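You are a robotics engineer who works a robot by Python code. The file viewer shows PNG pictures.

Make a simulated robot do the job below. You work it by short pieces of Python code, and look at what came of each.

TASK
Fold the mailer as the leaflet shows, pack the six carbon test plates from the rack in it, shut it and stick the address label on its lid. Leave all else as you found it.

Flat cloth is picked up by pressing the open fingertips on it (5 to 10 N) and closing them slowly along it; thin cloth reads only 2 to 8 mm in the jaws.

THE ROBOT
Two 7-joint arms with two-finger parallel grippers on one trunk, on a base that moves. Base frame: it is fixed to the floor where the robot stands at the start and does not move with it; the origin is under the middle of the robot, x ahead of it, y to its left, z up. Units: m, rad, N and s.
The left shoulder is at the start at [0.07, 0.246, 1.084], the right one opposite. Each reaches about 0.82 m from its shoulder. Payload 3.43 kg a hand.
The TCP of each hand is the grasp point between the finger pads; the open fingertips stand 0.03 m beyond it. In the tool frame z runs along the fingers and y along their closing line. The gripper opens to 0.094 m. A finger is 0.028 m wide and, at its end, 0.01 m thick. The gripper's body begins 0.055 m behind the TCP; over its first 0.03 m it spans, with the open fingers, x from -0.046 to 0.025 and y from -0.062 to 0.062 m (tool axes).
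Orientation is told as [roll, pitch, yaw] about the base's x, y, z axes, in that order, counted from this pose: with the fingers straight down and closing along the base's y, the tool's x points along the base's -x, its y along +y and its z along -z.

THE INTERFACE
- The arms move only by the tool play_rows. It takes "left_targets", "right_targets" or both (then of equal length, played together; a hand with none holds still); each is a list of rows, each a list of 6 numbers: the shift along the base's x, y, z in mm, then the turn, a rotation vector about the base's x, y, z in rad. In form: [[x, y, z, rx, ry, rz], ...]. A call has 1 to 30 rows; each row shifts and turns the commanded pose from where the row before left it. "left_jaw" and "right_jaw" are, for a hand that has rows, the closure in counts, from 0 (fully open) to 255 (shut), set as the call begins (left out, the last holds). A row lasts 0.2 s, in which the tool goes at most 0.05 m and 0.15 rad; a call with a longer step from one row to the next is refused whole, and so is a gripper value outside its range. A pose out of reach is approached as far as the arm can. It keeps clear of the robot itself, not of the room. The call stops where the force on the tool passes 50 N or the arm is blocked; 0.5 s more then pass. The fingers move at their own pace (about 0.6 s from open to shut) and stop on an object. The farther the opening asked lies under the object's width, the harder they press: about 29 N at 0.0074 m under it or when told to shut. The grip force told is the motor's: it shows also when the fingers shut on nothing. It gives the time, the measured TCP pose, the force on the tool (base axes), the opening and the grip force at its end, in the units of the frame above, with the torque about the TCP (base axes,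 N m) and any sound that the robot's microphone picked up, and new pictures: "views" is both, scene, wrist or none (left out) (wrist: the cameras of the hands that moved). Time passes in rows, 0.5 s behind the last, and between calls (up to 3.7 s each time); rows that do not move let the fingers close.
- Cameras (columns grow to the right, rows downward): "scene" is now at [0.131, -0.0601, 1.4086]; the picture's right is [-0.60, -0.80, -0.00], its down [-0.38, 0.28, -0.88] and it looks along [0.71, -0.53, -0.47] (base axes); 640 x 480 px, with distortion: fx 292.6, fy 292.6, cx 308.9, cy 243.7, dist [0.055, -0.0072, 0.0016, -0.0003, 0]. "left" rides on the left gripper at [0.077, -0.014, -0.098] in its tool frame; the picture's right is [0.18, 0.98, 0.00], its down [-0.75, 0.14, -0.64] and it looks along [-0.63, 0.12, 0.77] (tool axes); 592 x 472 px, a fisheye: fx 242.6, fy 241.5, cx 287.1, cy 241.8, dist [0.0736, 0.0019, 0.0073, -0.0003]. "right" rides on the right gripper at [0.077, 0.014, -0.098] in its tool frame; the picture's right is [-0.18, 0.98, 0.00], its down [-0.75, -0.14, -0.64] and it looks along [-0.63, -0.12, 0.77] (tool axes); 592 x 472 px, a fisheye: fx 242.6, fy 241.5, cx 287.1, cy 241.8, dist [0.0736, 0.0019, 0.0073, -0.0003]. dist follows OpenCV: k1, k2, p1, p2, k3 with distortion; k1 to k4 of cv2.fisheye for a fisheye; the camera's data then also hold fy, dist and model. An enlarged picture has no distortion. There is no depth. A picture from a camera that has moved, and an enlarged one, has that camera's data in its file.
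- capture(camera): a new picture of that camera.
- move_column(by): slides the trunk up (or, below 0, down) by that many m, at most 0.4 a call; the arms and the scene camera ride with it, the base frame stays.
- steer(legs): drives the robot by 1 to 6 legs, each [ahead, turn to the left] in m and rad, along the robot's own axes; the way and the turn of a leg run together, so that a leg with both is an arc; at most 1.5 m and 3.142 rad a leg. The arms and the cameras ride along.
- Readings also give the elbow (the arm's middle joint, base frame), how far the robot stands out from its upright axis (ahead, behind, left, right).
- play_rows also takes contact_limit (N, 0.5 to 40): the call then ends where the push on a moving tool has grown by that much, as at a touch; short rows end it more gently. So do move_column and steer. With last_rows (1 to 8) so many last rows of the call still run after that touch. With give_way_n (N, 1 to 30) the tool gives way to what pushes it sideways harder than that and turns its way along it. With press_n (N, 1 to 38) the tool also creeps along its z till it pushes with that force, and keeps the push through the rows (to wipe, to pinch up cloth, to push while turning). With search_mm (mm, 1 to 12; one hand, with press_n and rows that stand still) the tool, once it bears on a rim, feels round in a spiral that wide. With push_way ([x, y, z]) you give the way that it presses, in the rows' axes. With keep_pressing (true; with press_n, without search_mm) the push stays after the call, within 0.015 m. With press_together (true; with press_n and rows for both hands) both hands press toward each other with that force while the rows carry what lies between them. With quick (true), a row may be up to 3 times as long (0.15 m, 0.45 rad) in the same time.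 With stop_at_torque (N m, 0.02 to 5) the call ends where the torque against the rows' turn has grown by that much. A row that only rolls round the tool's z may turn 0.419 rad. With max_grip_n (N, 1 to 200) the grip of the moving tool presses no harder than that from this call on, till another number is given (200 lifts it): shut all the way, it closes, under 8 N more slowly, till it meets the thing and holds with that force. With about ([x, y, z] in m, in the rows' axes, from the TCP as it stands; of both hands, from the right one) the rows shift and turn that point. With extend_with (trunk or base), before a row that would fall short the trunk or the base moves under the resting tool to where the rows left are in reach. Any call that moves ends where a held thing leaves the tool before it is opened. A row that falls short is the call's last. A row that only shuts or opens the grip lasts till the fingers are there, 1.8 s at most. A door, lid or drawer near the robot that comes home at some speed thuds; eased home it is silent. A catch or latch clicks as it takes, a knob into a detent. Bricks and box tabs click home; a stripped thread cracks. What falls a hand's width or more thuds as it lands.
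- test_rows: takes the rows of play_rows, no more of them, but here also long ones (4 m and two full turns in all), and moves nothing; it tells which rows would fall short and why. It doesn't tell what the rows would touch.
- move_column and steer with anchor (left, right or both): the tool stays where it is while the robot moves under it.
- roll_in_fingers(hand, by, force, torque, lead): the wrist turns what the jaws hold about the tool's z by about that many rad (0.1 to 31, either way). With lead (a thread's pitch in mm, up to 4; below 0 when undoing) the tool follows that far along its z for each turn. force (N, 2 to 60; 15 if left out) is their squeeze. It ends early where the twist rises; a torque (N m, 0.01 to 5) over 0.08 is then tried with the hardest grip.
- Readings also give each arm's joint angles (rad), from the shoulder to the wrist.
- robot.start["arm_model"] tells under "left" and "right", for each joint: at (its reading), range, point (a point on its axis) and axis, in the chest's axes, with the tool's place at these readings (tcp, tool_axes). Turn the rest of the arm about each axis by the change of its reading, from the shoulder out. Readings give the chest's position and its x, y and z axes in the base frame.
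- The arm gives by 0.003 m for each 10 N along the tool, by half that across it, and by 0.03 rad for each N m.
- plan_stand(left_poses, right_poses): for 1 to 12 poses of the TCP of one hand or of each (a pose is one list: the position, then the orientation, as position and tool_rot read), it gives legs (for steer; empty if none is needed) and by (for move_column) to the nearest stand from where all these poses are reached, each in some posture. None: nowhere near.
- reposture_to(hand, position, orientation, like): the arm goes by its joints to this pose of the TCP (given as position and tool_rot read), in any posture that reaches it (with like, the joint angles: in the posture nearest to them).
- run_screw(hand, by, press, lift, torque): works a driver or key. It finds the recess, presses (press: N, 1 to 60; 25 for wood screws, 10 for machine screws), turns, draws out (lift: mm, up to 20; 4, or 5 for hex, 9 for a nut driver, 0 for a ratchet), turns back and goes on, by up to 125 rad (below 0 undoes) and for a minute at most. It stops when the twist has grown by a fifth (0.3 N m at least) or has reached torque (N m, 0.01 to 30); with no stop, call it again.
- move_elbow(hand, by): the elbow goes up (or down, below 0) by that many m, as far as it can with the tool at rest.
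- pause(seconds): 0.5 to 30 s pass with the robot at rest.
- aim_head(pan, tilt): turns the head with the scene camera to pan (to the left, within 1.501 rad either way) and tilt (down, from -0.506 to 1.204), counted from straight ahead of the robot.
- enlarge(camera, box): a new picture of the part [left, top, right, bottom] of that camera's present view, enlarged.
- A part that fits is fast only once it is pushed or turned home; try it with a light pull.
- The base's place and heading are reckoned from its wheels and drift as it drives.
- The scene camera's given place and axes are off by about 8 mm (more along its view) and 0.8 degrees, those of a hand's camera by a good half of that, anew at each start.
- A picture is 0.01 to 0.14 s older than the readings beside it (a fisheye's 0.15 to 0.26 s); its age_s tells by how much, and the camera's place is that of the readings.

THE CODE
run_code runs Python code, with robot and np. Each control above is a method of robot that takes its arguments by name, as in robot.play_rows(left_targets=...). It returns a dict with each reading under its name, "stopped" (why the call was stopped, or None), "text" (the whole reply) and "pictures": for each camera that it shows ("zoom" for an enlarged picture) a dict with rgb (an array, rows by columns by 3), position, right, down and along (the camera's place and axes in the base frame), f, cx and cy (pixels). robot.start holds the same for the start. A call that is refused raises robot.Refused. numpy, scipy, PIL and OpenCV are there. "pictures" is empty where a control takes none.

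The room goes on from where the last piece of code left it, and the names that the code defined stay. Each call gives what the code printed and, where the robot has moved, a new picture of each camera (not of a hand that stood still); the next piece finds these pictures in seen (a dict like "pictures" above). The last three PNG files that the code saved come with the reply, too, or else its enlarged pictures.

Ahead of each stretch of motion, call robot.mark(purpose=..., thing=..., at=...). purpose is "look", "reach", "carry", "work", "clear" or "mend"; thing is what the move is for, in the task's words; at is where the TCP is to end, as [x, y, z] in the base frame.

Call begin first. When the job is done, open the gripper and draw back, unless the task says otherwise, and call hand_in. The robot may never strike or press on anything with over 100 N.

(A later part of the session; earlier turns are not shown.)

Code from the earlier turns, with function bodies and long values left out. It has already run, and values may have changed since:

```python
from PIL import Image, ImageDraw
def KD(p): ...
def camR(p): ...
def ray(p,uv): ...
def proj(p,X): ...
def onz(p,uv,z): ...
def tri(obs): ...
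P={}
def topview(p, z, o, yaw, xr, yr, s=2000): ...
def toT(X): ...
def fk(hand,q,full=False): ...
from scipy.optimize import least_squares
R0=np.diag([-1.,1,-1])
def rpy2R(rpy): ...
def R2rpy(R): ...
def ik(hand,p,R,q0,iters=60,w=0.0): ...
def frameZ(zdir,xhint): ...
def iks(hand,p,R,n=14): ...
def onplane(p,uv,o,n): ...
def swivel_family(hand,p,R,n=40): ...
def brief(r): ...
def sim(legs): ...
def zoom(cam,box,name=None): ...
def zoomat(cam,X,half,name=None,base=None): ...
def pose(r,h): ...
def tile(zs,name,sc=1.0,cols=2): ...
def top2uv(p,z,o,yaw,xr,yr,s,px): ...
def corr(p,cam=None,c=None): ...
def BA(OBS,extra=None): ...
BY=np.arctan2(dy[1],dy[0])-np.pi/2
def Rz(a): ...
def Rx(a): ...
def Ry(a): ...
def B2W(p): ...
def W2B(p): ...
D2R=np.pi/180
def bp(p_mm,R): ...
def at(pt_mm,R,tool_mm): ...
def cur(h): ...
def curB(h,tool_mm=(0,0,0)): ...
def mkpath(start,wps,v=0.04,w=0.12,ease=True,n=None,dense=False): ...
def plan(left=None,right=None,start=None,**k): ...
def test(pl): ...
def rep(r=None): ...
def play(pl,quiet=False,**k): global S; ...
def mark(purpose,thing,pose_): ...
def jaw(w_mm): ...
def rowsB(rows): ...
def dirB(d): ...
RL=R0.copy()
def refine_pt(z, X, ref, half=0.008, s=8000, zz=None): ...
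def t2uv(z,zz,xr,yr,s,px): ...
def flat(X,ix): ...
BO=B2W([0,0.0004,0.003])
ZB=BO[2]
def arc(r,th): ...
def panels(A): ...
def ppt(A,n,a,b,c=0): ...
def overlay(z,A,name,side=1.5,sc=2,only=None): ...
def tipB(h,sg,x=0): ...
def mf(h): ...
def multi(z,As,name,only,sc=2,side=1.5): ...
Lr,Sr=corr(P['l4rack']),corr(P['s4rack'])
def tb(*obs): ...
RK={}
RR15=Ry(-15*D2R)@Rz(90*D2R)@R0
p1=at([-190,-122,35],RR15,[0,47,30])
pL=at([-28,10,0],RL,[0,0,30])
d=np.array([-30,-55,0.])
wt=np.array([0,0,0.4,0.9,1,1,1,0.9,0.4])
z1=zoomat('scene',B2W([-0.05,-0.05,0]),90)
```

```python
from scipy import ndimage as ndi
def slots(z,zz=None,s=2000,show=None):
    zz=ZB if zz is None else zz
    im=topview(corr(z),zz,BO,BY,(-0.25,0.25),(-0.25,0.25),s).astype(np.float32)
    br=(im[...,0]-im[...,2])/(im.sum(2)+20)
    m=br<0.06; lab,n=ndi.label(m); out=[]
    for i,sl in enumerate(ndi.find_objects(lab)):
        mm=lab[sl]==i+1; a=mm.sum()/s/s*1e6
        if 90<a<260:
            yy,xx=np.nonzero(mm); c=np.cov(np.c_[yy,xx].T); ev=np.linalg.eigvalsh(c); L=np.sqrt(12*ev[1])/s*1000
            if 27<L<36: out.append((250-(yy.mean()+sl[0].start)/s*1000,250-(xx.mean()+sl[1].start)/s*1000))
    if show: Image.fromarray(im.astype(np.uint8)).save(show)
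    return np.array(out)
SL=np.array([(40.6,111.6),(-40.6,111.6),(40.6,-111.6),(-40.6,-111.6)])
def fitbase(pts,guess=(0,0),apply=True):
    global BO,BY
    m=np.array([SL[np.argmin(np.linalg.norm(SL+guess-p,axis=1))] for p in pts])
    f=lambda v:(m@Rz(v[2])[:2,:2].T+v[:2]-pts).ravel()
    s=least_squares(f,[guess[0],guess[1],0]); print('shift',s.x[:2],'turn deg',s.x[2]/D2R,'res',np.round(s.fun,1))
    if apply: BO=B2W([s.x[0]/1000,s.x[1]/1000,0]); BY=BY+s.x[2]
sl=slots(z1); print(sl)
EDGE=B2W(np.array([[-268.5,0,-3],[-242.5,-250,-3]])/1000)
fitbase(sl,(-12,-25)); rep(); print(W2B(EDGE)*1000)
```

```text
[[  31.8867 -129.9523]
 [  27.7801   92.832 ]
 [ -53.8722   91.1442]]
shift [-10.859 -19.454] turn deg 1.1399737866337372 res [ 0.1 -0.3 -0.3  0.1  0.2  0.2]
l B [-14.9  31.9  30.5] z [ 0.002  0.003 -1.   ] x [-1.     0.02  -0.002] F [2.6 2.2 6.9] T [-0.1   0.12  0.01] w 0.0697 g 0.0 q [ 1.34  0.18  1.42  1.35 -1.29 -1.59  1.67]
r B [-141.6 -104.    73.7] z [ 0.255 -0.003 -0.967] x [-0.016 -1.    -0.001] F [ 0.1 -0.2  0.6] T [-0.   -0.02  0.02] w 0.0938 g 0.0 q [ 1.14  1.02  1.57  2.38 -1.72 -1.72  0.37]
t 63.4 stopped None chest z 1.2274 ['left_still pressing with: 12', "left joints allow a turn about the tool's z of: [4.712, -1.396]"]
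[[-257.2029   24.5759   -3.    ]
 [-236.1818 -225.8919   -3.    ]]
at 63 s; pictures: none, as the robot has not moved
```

```python
play({'left_targets':[[0]*6]*3},press_n=15,keep_pressing=True)
mark('carry','mailer, to the table edge',at([-115,32,0],RL,[0,0,30]))
S=robot.steer(legs=[[-0.10,0]]); rep()
z1=zoomat('scene',B2W([-0.1,0,0]),100)
sl=slots(z1); print(sl)
```

```text
l B [-16.5  31.7  30.8] z [ 0.004  0.003 -1.   ] x [-1.     0.02  -0.004] F [ 2.1  4.4 14.9] T [ 0.09  0.06 -0.01] w 0.0702 g 0.6 q [ 1.34  0.18  1.42  1.35 -1.29 -1.59  1.67]
r B [-142.  -103.9   74. ] z [ 0.255 -0.003 -0.967] x [-0.016 -1.    -0.001] F [-0.1  0.5 -0.4] T [-0.01 -0.01 -0.02] w 0.0938 g 0.1 q [ 1.14  1.02  1.56  2.38 -1.73 -1.72  0.37]
t 64.2 stopped None chest z 1.2296 ['left_mean force: [3.17, 3.47, 13.7]', 'left_still pressing with: 15', 'right_mean force: [-0.17, 0.05, -0.17]', "left joints allow a turn about the tool's z of: [4.712, -1.396]"]
l B [-26.6  29.8  34.1] z [ 0.007  0.001 -1.   ] x [-1.     0.019 -0.007] F [ 0.4  0.1 -0.4] T [-0.    0.03  0.01] w 0.0698 g 0.0 q [ 1.35  0.18  1.41  1.35 -1.28 -1.59  1.67]
r B [-153.8 -103.3   73.9] z [ 0.253 -0.001 -0.967] x [-0.016 -1.    -0.003] F [ 0.4  0.4 -0.6] T [ 0.01  0.   -0.02] w 0.0938 g 0.1 q [ 1.14  1.02  1.56  2.38 -1.72 -1.72  0.37]
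t 66.1 stopped stopped in leg 1: the force on the tool passed its limit at 71 N (the readings are from after the stop); the commanded pose is now the measured one chest z 1.2282 ['stops so far: 1, the hardest at 71 N', 'stopped in leg 1: the force on the tool passed its limit at 71 N (the readings are from after the stop); the commanded pose is now the measured one']
[[  33.2801 -111.9508]
 [  32.5926  110.7863]
 [ -48.7658  110.5759]]
at 66 s; hardest force stop 71 N; pictures: scene, right, left, 118_zoom.png
```

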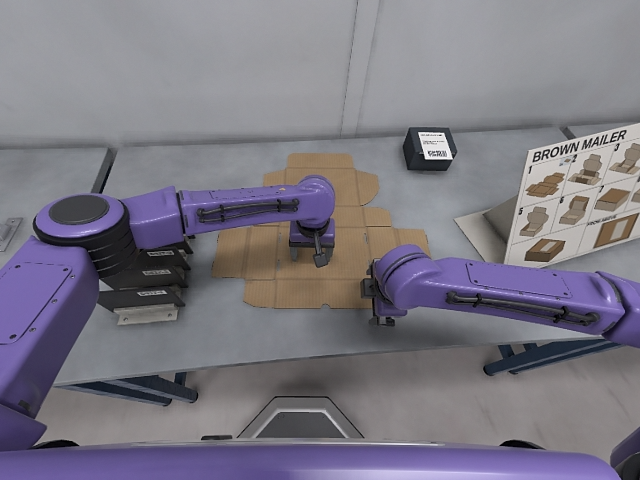

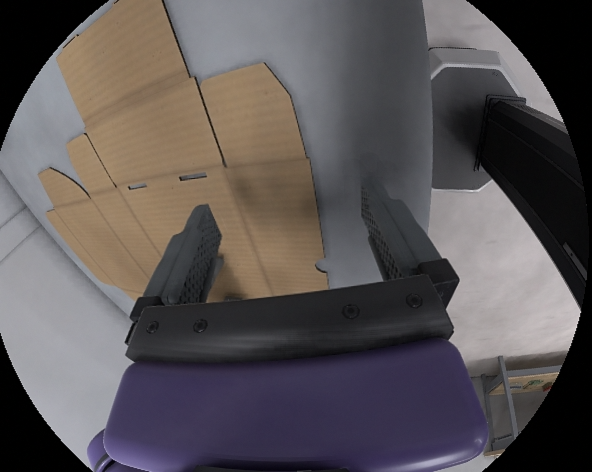

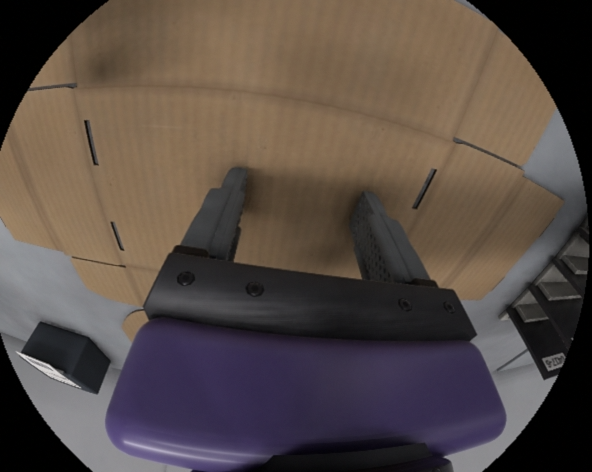

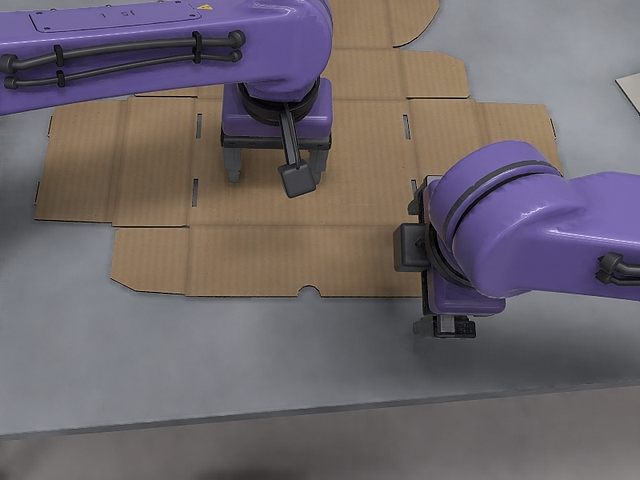

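```python
fitbase(sl,(-8,0)); rep()
pL=at([5,65,25],RL,[0,0,30]); mark('mend','mailer, to the table edge',pL)
play(plan(left=[at([-12,40,18],RL,[0,0,30]),pL],v=0.02),quiet=True)
S=robot.steer(legs=[[-0.085,0]],anchor='left'); rep()
z1=zoomat('scene',B2W([0,0,0]),100)
sl=slots(z1); print(sl)
```

```text
shift [-7.6942 -0.779 ] turn deg 0.21057012262798216 res [ 0.  -0.3 -0.1  0.2  0.1  0.1]
l B [-18.8  30.7  34.1] z [ 0.007  0.001 -1.   ] x [-1.     0.023 -0.007] F [ 0.4  0.1 -0.4] T [-0.    0.03  0.01] w 0.0698 g 0.0 q [ 1.35  0.18  1.41  1.35 -1.28 -1.59  1.67]
r B [-146.5 -102.    73.9] z [ 0.253 -0.002 -0.967] x [-0.02  -1.    -0.003] F [ 0.4  0.4 -0.6] T [ 0.01  0.   -0.02] w 0.0938 g 0.1 q [ 1.14  1.02  1.56  2.38 -1.72 -1.72  0.37]
t 66.1 stopped stopped in leg 1: the force on the tool passed its limit at 71 N (the readings are from after the stop); the commanded pose is now the measured one chest z 1.2282 ['stops so far: 1, the hardest at 71 N', 'stopped in leg 1: the force on the tool passed its limit at 71 N (the readings are from after the stop); the commanded pose is now the measured one']
l B [ 7.3 63.8 54. ] z [-0.    -0.001 -1.   ] x [-1.     0.006  0.   ] F [-0.1 -0.6 -0.7] T [-0.01  0.02  0.  ] w 0.0698 g 0.0 q [ 1.37  0.02  1.49  0.8  -1.17 -1.64  1.29]
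r B [-230.7 -101.1   73.8] z [ 0.253 -0.002 -0.967] x [-0.02  -1.    -0.003] F [-0.  -0.7  0.6] T [ 0.02 -0.    0.01] w 0.0938 g 0.0 q [ 1.14  1.02  1.56  2.38 -1.72 -1.72  0.37]
t 69.8 stopped None chest z 1.2274 ['stops so far: 1, the hardest at 71 N']
[[  40.8734 -111.2872]
 [ -39.2167  111.5637]
 [ -40.0744 -111.2586]]
at 70 s; pictures: scene, right, left, 123_zoom.png
```

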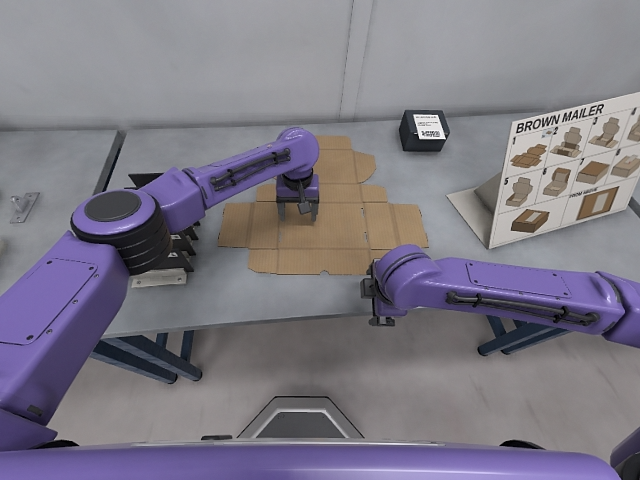

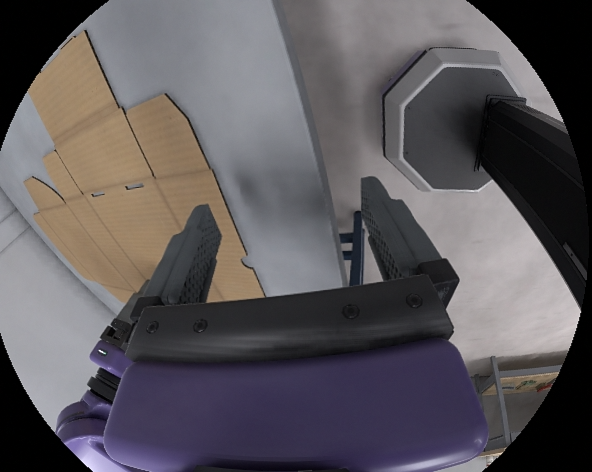

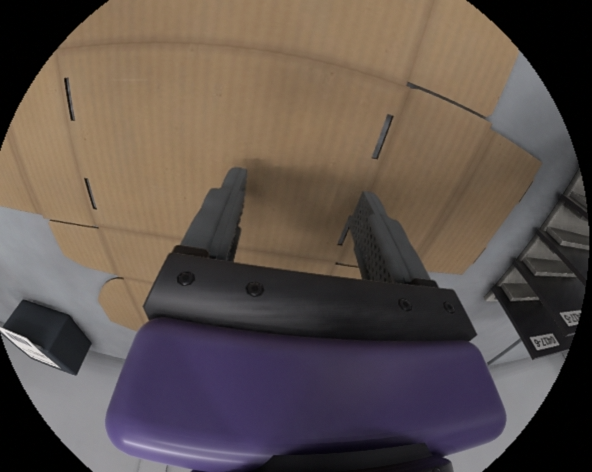

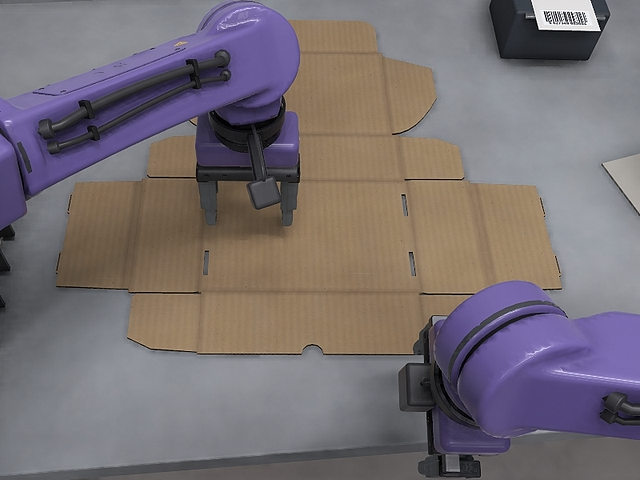

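```python
fitbase(sl); 
mark('carry','mailer, to the table edge',at([-112,30,0],RL,[0,0,30]))
play(plan(left=[at([5,65,2.5],RL,[0,0,30])],v=0.012),quiet=True)
d=np.array([-116,-35,0.]); wt=np.array([0,0,0,0,0.3,0.7]+[1]*12+[0.7,0.3]); 
play({'left_targets':rowsB([np.r_[d*w/wt.sum(),0,0,0] for w in wt]+[[0]*6]*2)},press_n=14,keep_pressing=True)
z1=zoomat('scene',B2W([-0.1,-0.03,0]),100)
sl=slots(z1); print(sl)
```

```text
shift [0.8639 0.156 ] turn deg -0.21032172619155604 res [ 0.2 -0.3 -0.1  0.3 -0.1 -0. ]
l B [-107.6   30.2   30.6] z [ 0.008  0.    -1.   ] x [-1.    -0.001 -0.008] F [ 5.4  2.4 15.1] T [0.1  0.04 0.04] w 0.0698 g 0.0 q [ 1.43  0.16  1.29  1.36 -1.22 -1.48  1.67]
r B [-230.3 -101.8   74.2] z [ 0.255 -0.001 -0.967] x [-0.016 -1.    -0.003] F [-0.4 -0.6  0.6] T [0.   0.   0.06] w 0.0938 g 0.1 q [ 1.14  1.02  1.56  2.38 -1.72 -1.72  0.37]
t 75.6 stopped None chest z 1.2275 ['left_mean force: [6.0, -0.56, 15.32]', 'left_still pressing with: 14', 'right_mean force: [-0.3, -0.14, -0.16]', "left joints allow a turn about the tool's z of: [4.712, -1.92]", 'stops so far: 1, the hardest at 71 N']
[[ -14.7433 -125.6574]
 [ -24.7882   96.9524]
 [-105.2165   93.2077]]
at 76 s; pictures: scene, left, 128_zoom.png
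```

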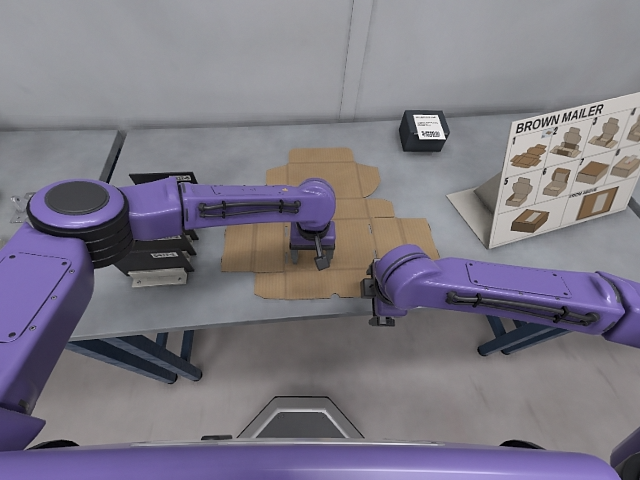

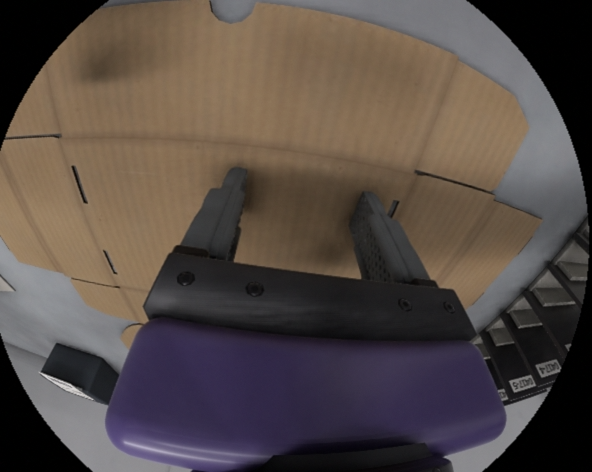

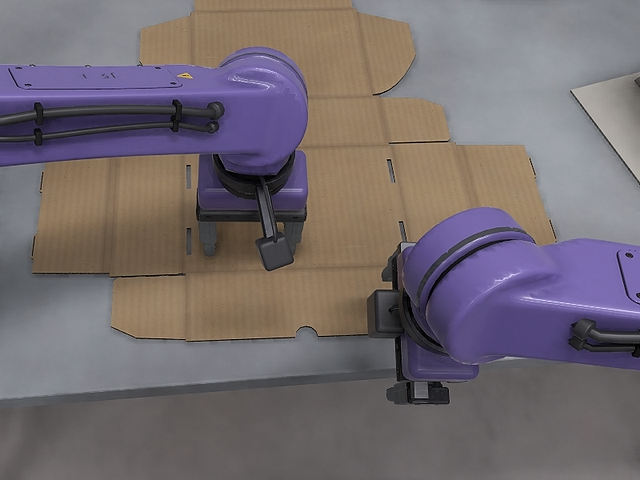

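```python
fitbase(sl,(-60,-16)); rep(); print(W2B(EDGE)*1000)
mark('carry','mailer, to the table edge',at([-30,60,0],RL,[0,0,30]))
play(plan(left=[at([-40,50,14],RL,[0,0,30]),at([5,60,22],RL,[0,0,30]),at([42,65,14],RL,[0,0,30]),at([45,65,2.5],RL,[0,0,30])],v=0.022),quiet=True)
d=np.array([-80,-12,0.]); wt=np.array([0,0,0,0,0.3,0.7]+[1]*8+[0.7,0.3]); 
play({'left_targets':rowsB([np.r_[d*w/wt.sum(),0,0,0] for w in wt]+[[0]*6]*2)},press_n=24,keep_pressing=True)
z1=zoomat('scene',B2W([-0.06,-0.01,0]),100)
sl=slots(z1); print(sl)
```

```text
shift [-60.1271 -16.2603] turn deg 2.5304053769253625 res [ 0.1 -0.3  0.3  0.1 -0.4  0.2]
l B [-45.4  48.5  30.6] z [ 0.008 -0.    -1.   ] x [-0.999  0.043 -0.008] F [ 5.5  2.2 15.1] T [0.1  0.04 0.04] w 0.0698 g 0.0 q [ 1.43  0.16  1.29  1.36 -1.22 -1.48  1.67]
r B [-173.8  -78.    74.2] z [ 0.255 -0.012 -0.967] x [-0.06  -0.998 -0.003] F [-0.4 -0.6  0.6] T [0.   0.   0.06] w 0.0938 g 0.1 q [ 1.14  1.02  1.56  2.38 -1.72 -1.72  0.37]
t 75.6 stopped None chest z 1.2275 ['left_mean force: [6.0, -0.56, 15.32]', 'left_still pressing with: 14', 'right_mean force: [-0.3, -0.14, -0.16]', "left joints allow a turn about the tool's z of: [4.712, -1.92]", 'stops so far: 1, the hardest at 71 N']
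[[-188.229    49.8159   -3.    ]
 [-178.2875 -201.3358   -3.    ]]
l B [-34.9  52.3  30.1] z [ 0.002 -0.001 -1.   ] x [-1.     0.    -0.002] F [ 7.8  1.9 23.4] T [ 0.1  -0.12  0.04] w 0.07 g 0.1 q [ 1.46  0.14  1.25  1.31 -1.18 -1.45  1.66]
r B [-175.7  -78.8   74.3] z [ 0.253 -0.013 -0.967] x [-0.061 -0.998 -0.003] F [-0.1 -0.8  0.7] T [-0.02 -0.02  0.02] w 0.0938 g 0.0 q [ 1.14  1.02  1.56  2.38 -1.73 -1.72  0.37]
t 81.3 stopped None chest z 1.2283 ['left_mean force: [9.07, -1.66, 23.43]', 'left_still pressing with: 24', 'right_mean force: [-0.44, 0.07, 0.03]', "left joints allow a turn about the tool's z of: [4.712, -1.92]", 'stops so far: 1, the hardest at 71 N']
[[  -6.191  -117.9757]
 [ -95.6619  101.6807]]
at 81 s; pictures: scene, left, 133_zoom.png
```

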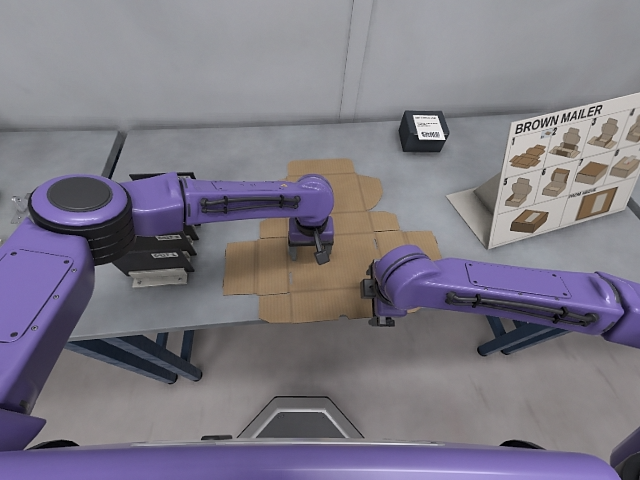

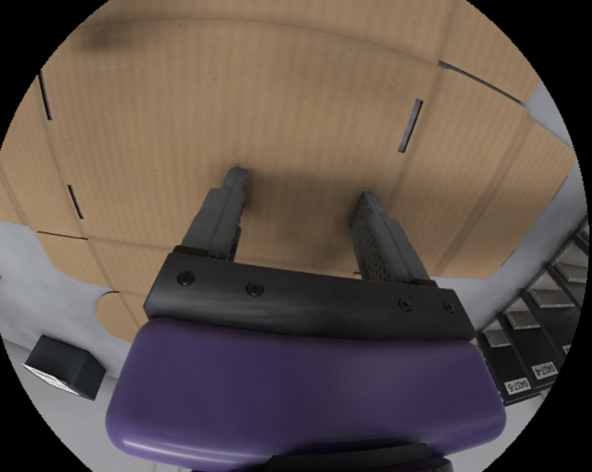

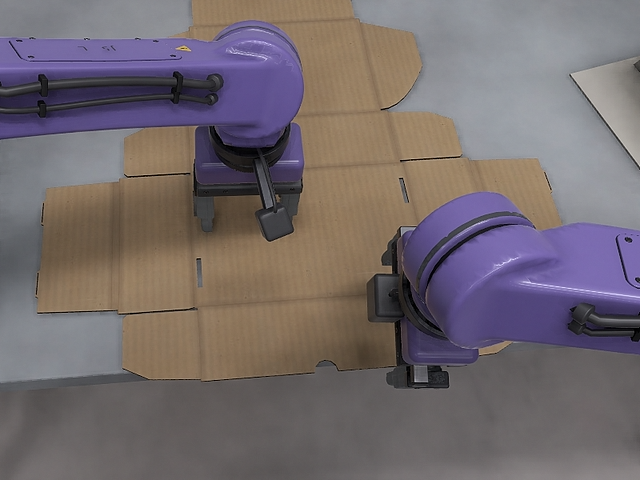

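```python
fitbase(sl,(-51,-8)); rep(); print(W2B(EDGE)*1000)
zt=zoomat('scene',B2W([-0.13,0.0,0]),90)
im=topview(corr(zt),ZB-0.003,BO,BY,(-0.2,-0.05),(-0.25,0.25),2000); Image.fromarray(im).save('a.png')
print(W2B(np.array(S['chest position']))*1000, BY, S['robot x, y, heading'])
```

```text
shift [-50.9264  -8.1475] turn deg 2.1708095555140625 res [ 0.1 -0.2 -0.1  0.2]
l B [18.3 59.8 30.1] z [ 0.002 -0.001 -1.   ] x [-0.999  0.038 -0.002] F [ 7.9  1.6 23.4] T [ 0.09 -0.13  0.04] w 0.07 g 0.1 q [ 1.46  0.14  1.25  1.31 -1.18 -1.45  1.66]
r B [-127.4  -65.9   74.3] z [ 0.252 -0.022 -0.967] x [-0.099 -0.995 -0.003] F [-0.2 -0.8  0.7] T [-0.03 -0.02  0.02] w 0.0938 g 0.0 q [ 1.14  1.02  1.56  2.38 -1.73 -1.72  0.37]
t 81.3 stopped None chest z 1.2283 ['left_mean force: [9.07, -1.66, 23.43]', 'left_still pressing with: 24', 'right_mean force: [-0.44, 0.07, 0.03]', "left joints allow a turn about the tool's z of: [4.712, -1.92]", 'stops so far: 1, the hardest at 71 N']
[[-135.0084   63.1226   -3.    ]
 [-134.5874 -188.2254   -3.    ]]
[-481.1244  124.6845  375.6   ] -0.3208994886230155 [0.2616, 0.0941, -0.409]
at 81 s; pictures: a.png
```

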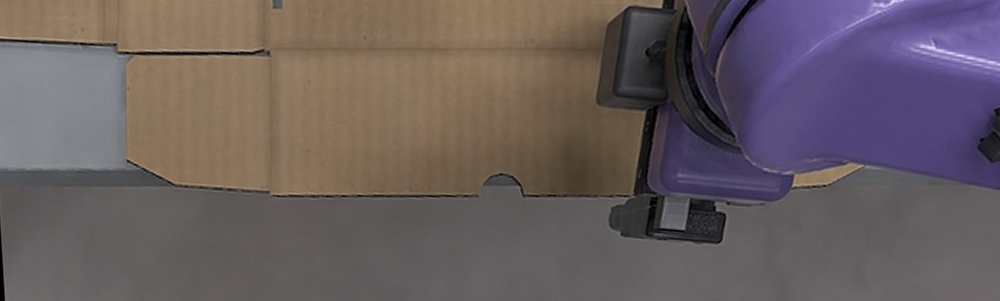

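```python
RR35=Ry(-35*D2R)@Rz(90*D2R)@R0
TN=[0,47,30]
wp=[at([-162,-62,2],Ry(-30*D2R)@Rz(90*D2R)@R0,TN),at([-155,-60,-13],RR35,TN),at([-142.5,-60,-14.5],RR35,TN)]
pl=plan(right=wp,v=0.016,w=0.08); test(pl)
mark('reach','mailer front wall',wp[-1]); play(pl,quiet=True); print(tipB('right',1),mf('right'))
def tipF(th,r=59.5,off=1.5):
    th=th*D2R; return [-76.3-r*np.cos(th)-off*np.sin(th),-60,-1.5+r*np.sin(th)-off*np.cos(th)]
wp=[at([-142,-60,-5],RR35,TN),at([-140.5,-60,2],RR35,TN)]
mark('work','mailer front wall',wp[-1]); pl=plan(right=wp,v=0.006); pl['right_targets']+=[[0]*6]*3
play(pl); print(tipB('right',1),mf('right'))
z2=zoom('right',[150,0,450,300]); multi(z2,[{'F':10},{'F':15}],'b.png',('F','efr','base','or'))
```

```text
TEST 7 rows: every row is in reach
[-144.379   -58.0096  -13.6204] [-1.01  0.19 -0.5 ]
l B [18.1 59.7 30.1] z [ 0.004 -0.    -1.   ] x [-0.999  0.036 -0.004] F [ 8.6  1.8 23.7] T [ 0.1  -0.14  0.03] w 0.07 g 0.1 q [ 1.46  0.14  1.25  1.31 -1.18 -1.44  1.66]
r B [-120.6  -60.8   53.9] z [ 0.57   0.002 -0.821] x [ 0.001 -1.    -0.002] F [-2.7  1.9 -2.3] T [ 0.09  0.06 -0.01] w 0.0939 g 0.6 q [ 1.    1.06  1.44  2.44 -2.39 -1.57  0.4 ]
t 85.7 stopped None chest z 1.2283 ['left_mean force: [8.82, -1.72, 24.27]', 'left_still pressing with: 24', 'right_mean force: [-2.47, 2.14, -2.49]', "right joints allow a turn about the tool's z of: [3.142, -4.887]", 'stops so far: 1, the hardest at 71 N']
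[-142.0753  -60.6946    2.4787] [-3.02  1.25 -2.49]
at 86 s; pictures: scene, right, b.png
```

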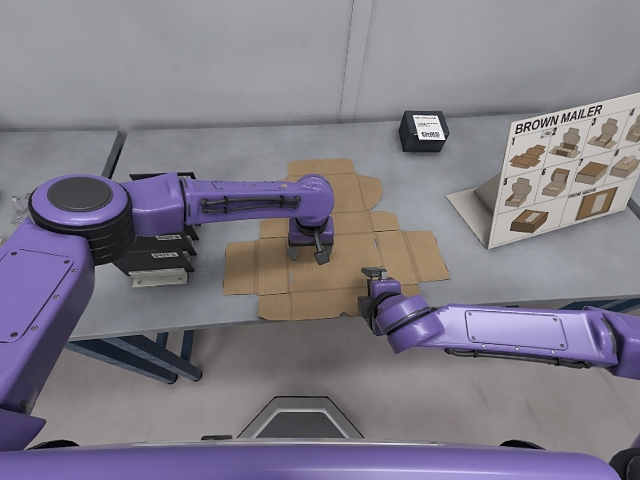

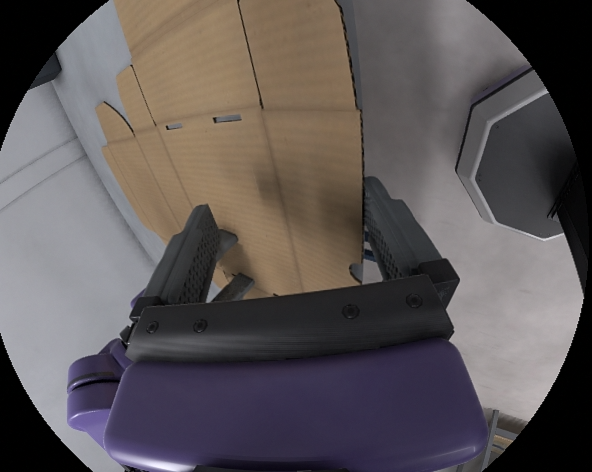

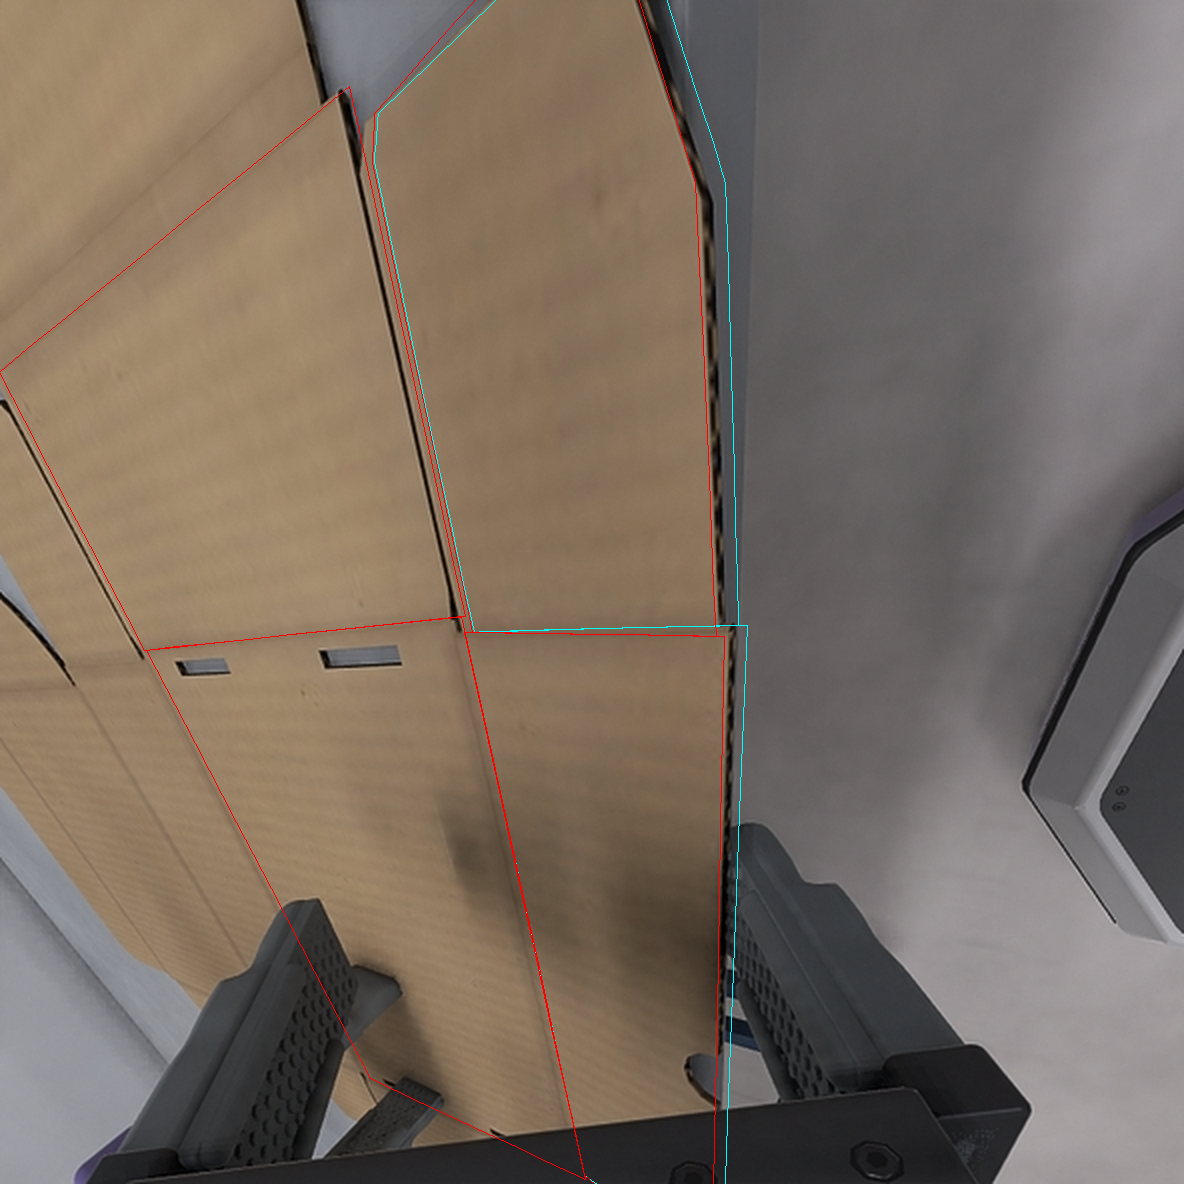

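```python
def tipF(th,e=14,tau=35,Y=-60):
    t=th*D2R
    if th<90-tau: 
        return [-76.3-72.6*np.cos(t)-1.5*np.sin(t)+e*np.sin(tau*D2R),Y,-1.5+72.6*np.sin(t)-1.5*np.cos(t)-e*np.cos(tau*D2R)]
    r=72.6-e; return [-76.3-r*np.cos(t)-1.5*np.sin(t),Y,-1.5+r*np.sin(t)-1.5*np.cos(t)]
def Mom(h,sg,hinge):
    p=tipB(h,sg); F=-mf(h); return ((p[2]-hinge[1])*F[0]-(p[0]-hinge[0])*F[2])/1000
wp=[at(tipF(a),RR35,TN) for a in (22,30,38,45)]
mark('work','mailer front wall',at(tipF(105),RR35,TN))
pl=plan(right=wp,v=0.01,ease=False); pl['right_targets']+=[[0]*6]*2
play(pl,quiet=True); print(tipB('right',1),mf('right'),Mom('right',1,(-76.3,-1.5)))
wp=[at(tipF(a),RR35,TN) for a in (55,65,75,85,95,105)]
pl=plan(right=wp,v=0.012,ease=False); pl['right_targets']+=[[0]*6]*3
play(pl); print(tipB('right',1),mf('right'),Mom('right',1,(-76.3,-1.5)))
z2=zoom('right',[100,0,450,350]); multi(z2,[{'F':100},{'F':105}],'b.png',('F','efr','base','or'))
```

```text
[-121.8713  -60.3386   36.3866] [-6.03 -1.12 -0.13] 0.2343801819450877
l B [18.1 59.6 30.1] z [ 0.005 -0.001 -1.   ] x [-0.999  0.036 -0.005] F [ 8.5  1.7 24.8] T [ 0.08 -0.13  0.08] w 0.07 g 0.1 q [ 1.47  0.14  1.25  1.32 -1.18 -1.45  1.66]
r B [-40.  -59.8 108.5] z [ 0.576  0.001 -0.817] x [-0.006 -1.    -0.005] F [-4.7  0.  -1.9] T [0.   0.18 0.03] w 0.0939 g 0.8 q [ 1.2   0.98  1.57  2.3  -2.08 -1.56  0.25]
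t 89.3 stopped None chest z 1.2261 ['left_mean force: [9.49, -1.7, 24.69]', 'left_still pressing with: 24', 'right_mean force: [-3.32, 1.64, -1.48]', "right joints allow a turn about the tool's z of: [3.142, -4.712]", 'stops so far: 1, the hardest at 71 N']
[-61.1055 -59.4166  56.9303] [-3.67  0.51 -1.48] 0.1919513766214943
at 89 s; pictures: scene, right, b.png
```

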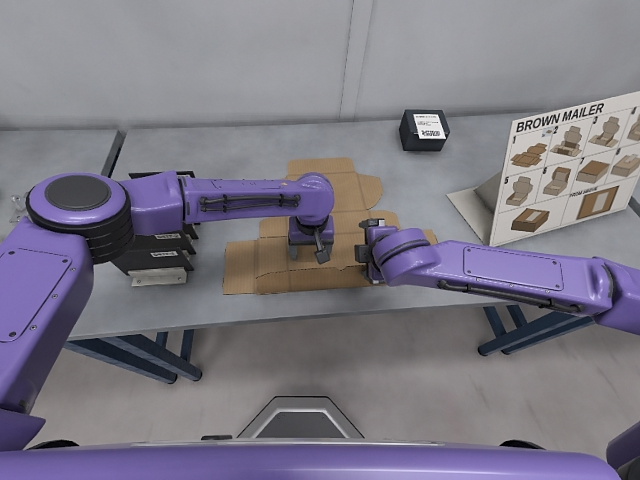

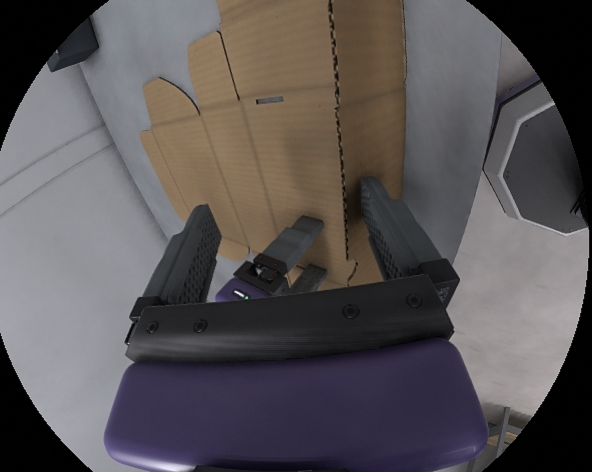

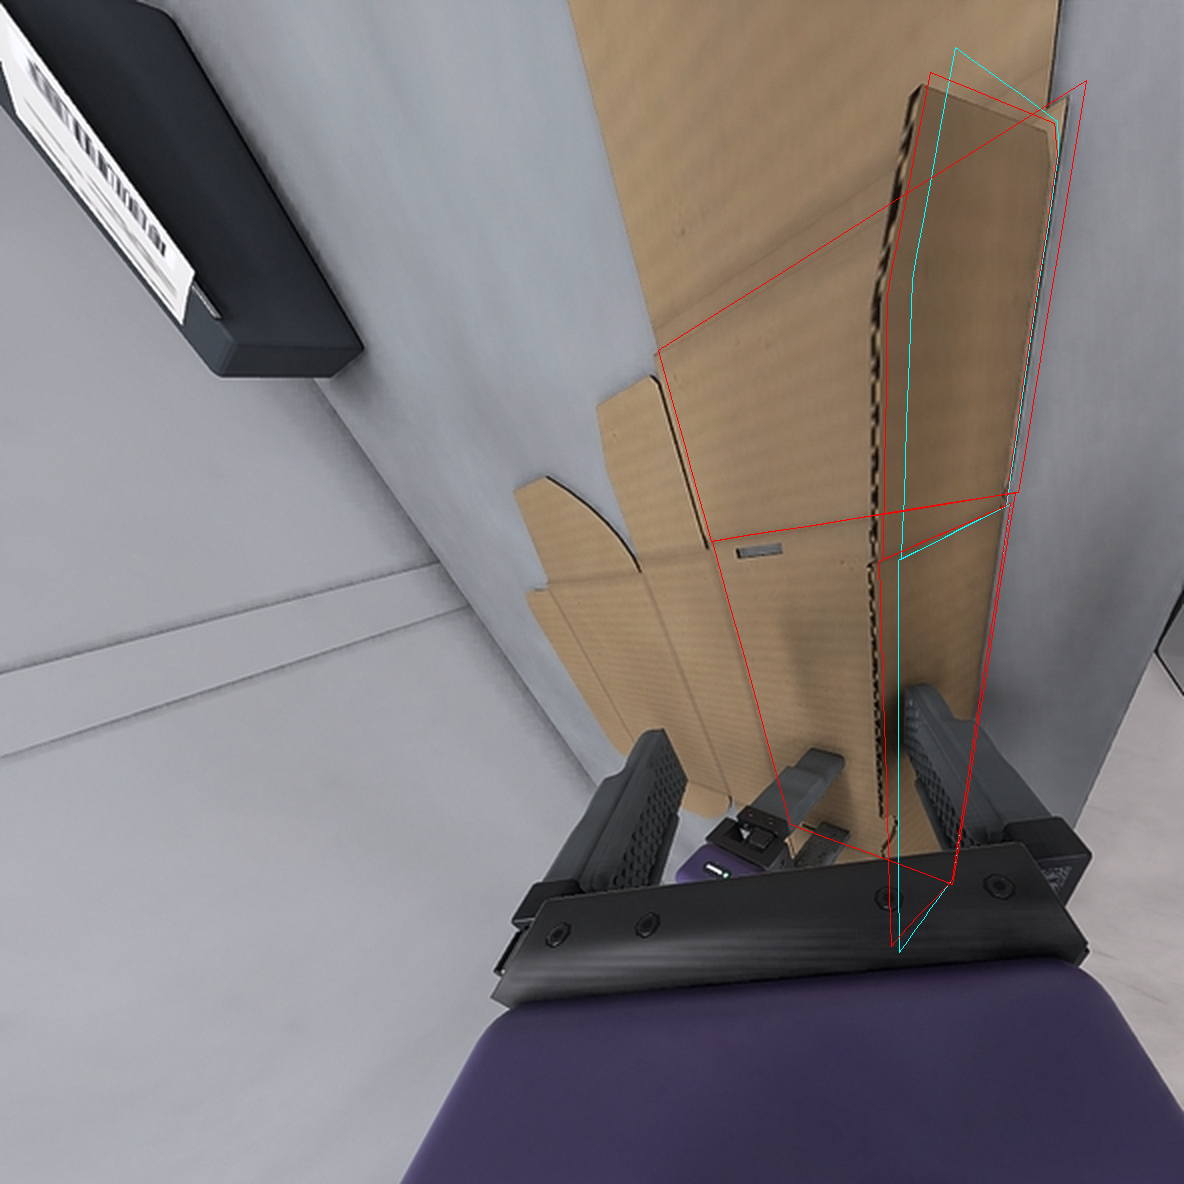

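```python
RRv=Rz(90*D2R)@R0
TT=[0,0,30]
wp=[at([-85,-60,52],Ry(-24*D2R)@RRv,TN),at([-108,-60,32],Ry(-10*D2R)@RRv,TN),at([-76.3,-60,3],RRv,TT)]
pl=plan(right=wp,v=0.02,w=0.1); test(pl)
mark('reach','mailer front wall',wp[-1]); play(pl)
z2=zoom('right',[100,0,500,400]); multi(z2,[{'F':85},{'F':90},{'F':95}],'b.png',('F','efr','base','or'))
z1=zoomat('scene',B2W([-0.06,0.1,0.02]),45); multi(z1,[{'F':85},{'F':90},{'F':95}],'a.png',('F','efl','base','ol'))
```

```text
TEST 8 rows: every row is in reach
l B [19.5 59.1 31. ] z [-0.001 -0.001 -1.   ] x [-0.999  0.038  0.001] F [-1.6  0.2  5.9] T [-0.1   0.16 -0.07] w 0.0699 g 0.0 q [ 1.47  0.14  1.25  1.31 -1.17 -1.44  1.66]
r B [-74.5 -59.8  47.7] z [ 0.009 -0.005 -1.   ] x [ 0.014 -1.     0.005] F [ 0.7 -0.4 -0.5] T [ 0.01 -0.01 -0.01] w 0.0935 g 0.1 q [ 1.21  0.84  1.55  2.01 -1.41 -1.7   0.04]
t 91.5 stopped stopped in row 8 (left hand): the force on the tool passed its limit at 97 N (the readings are from after the stop); the commanded pose is now the measured one chest z 1.2288 ["right joints allow a turn about the tool's z of: [2.967, -2.967]", 'stops so far: 2, the hardest at 97 N', 'stopped in row 8 (left hand): the force on the tool passed its limit at 97 N (the readings are from after the stop); the commanded pose is now the measured one']
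at 92 s; hardest force stop 97 N; pictures: scene, right, b.png, a.png
```

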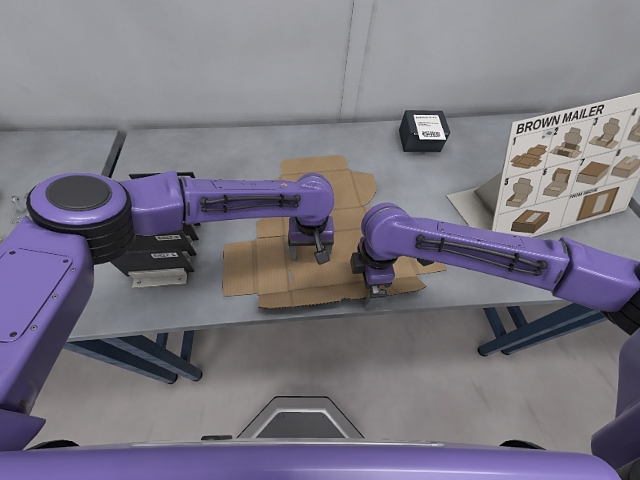

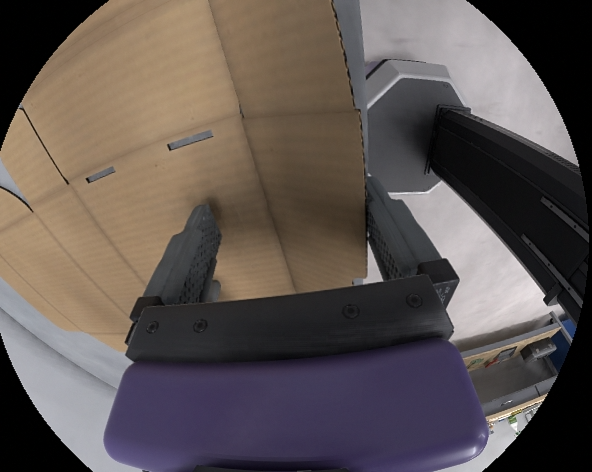

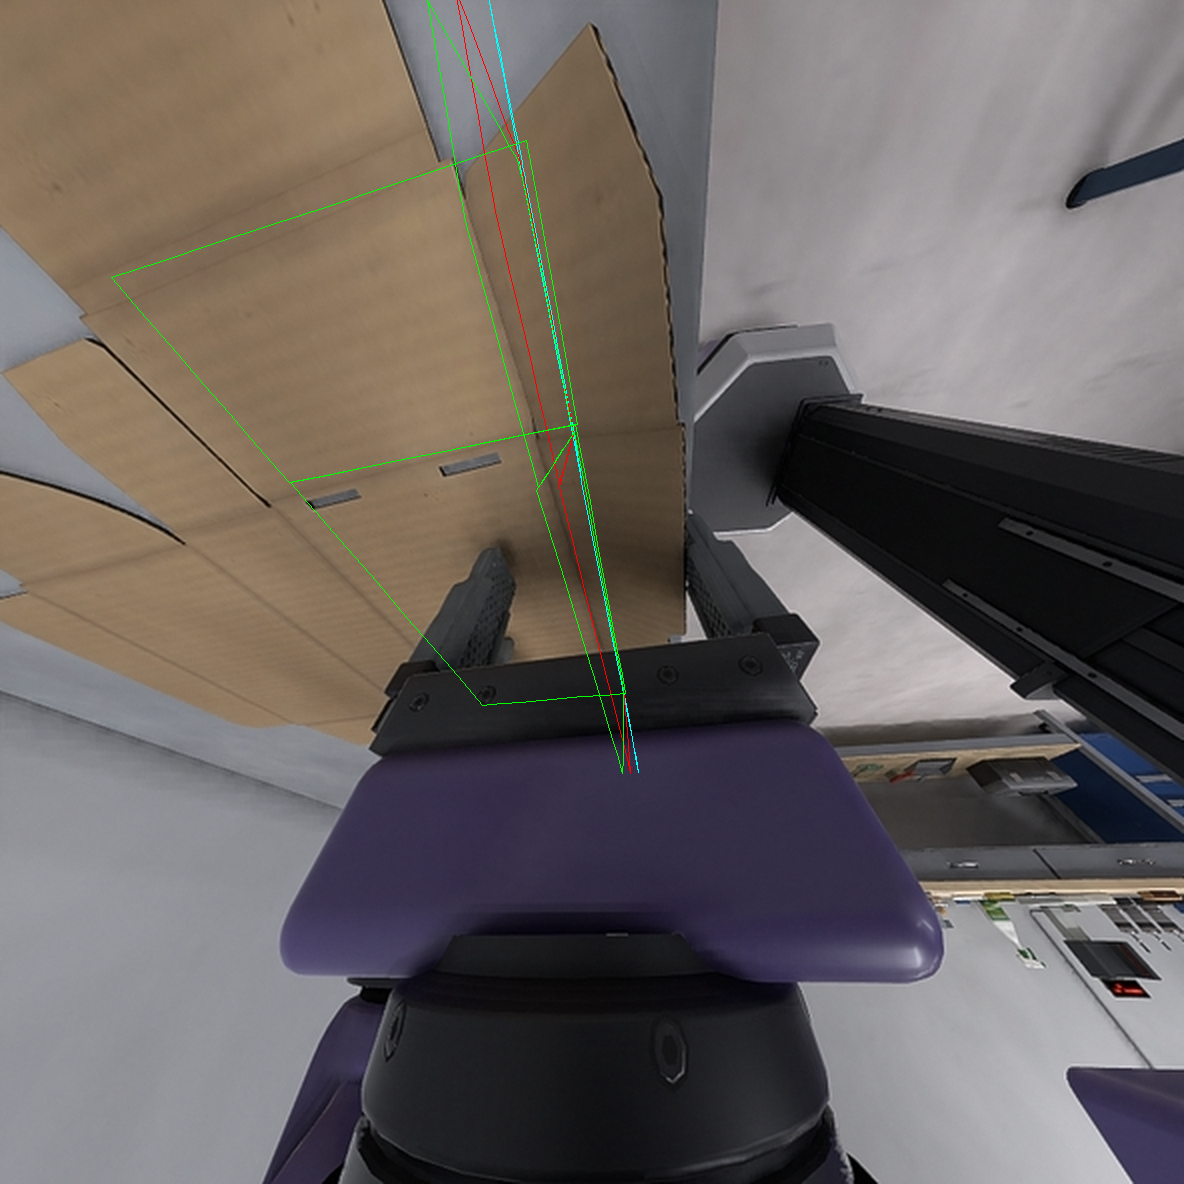

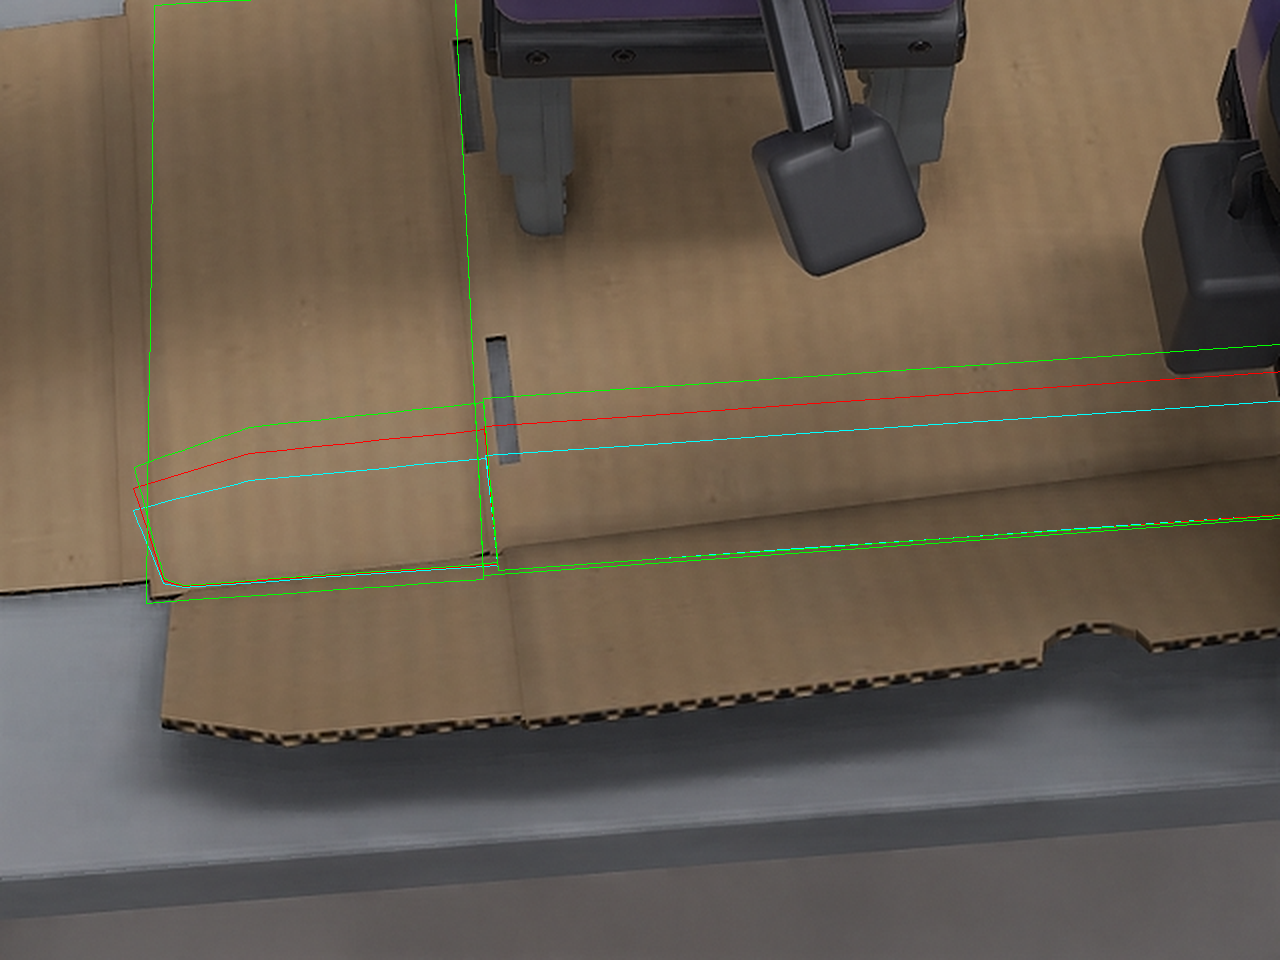

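```python
z1=zoomat('scene',B2W([0,0,0]),85); sl=slots(z1); print(sl)
zr=zoom('right',[60,10,420,300]); print(slots(zr))
zl=zoom('left',[20,0,590,300]); print(slots(zl))
fitbase(sl,(8,0)); rep()
multi(z1,[{'F':40},{'F':50}],'a.png',('F','efl','efr','base','ol','or','B'))
multi(zr,[{'F':40},{'F':50}],'b.png',('F','efl','efr','base','ol','or','B'))
multi(zl,[{'F':40},{'F':50}],'c.png',('F','efl','efr','base','ol','or','B'))
```

```text
[[ 46.4283 116.2461]
 [-35.0643 112.1187]]
[[  60.2141 -106.6823]
 [ -20.9878 -110.4991]]
[[-33.8653 111.3964]]
shift [11.3271  2.7253] turn deg 2.899468470415549 res [-0.2 -0.   0.2  0. ]
l B [11.  55.8 31. ] z [-0.001 -0.001 -1.   ] x [-0.996  0.089  0.001] F [-1.6  0.3  5.9] T [-0.1   0.16 -0.07] w 0.0699 g 0.0 q [ 1.47  0.14  1.25  1.31 -1.17 -1.44  1.66]
r B [-88.9 -58.1  47.7] z [ 0.009 -0.005 -1.   ] x [-0.036 -0.999  0.005] F [ 0.6 -0.4 -0.5] T [ 0.01 -0.01 -0.01] w 0.0935 g 0.1 q [ 1.21  0.84  1.55  2.01 -1.41 -1.7   0.04]
t 91.5 stopped stopped in row 8 (left hand): the force on the tool passed its limit at 97 N (the readings are from after the stop); the commanded pose is now the measured one chest z 1.2288 ["right joints allow a turn about the tool's z of: [2.967, -2.967]", 'stops so far: 2, the hardest at 97 N', 'stopped in row 8 (left hand): the force on the tool passed its limit at 97 N (the readings are from after the stop); the commanded pose is now the measured one']
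at 92 s; pictures: a.png, b.png, c.png
```

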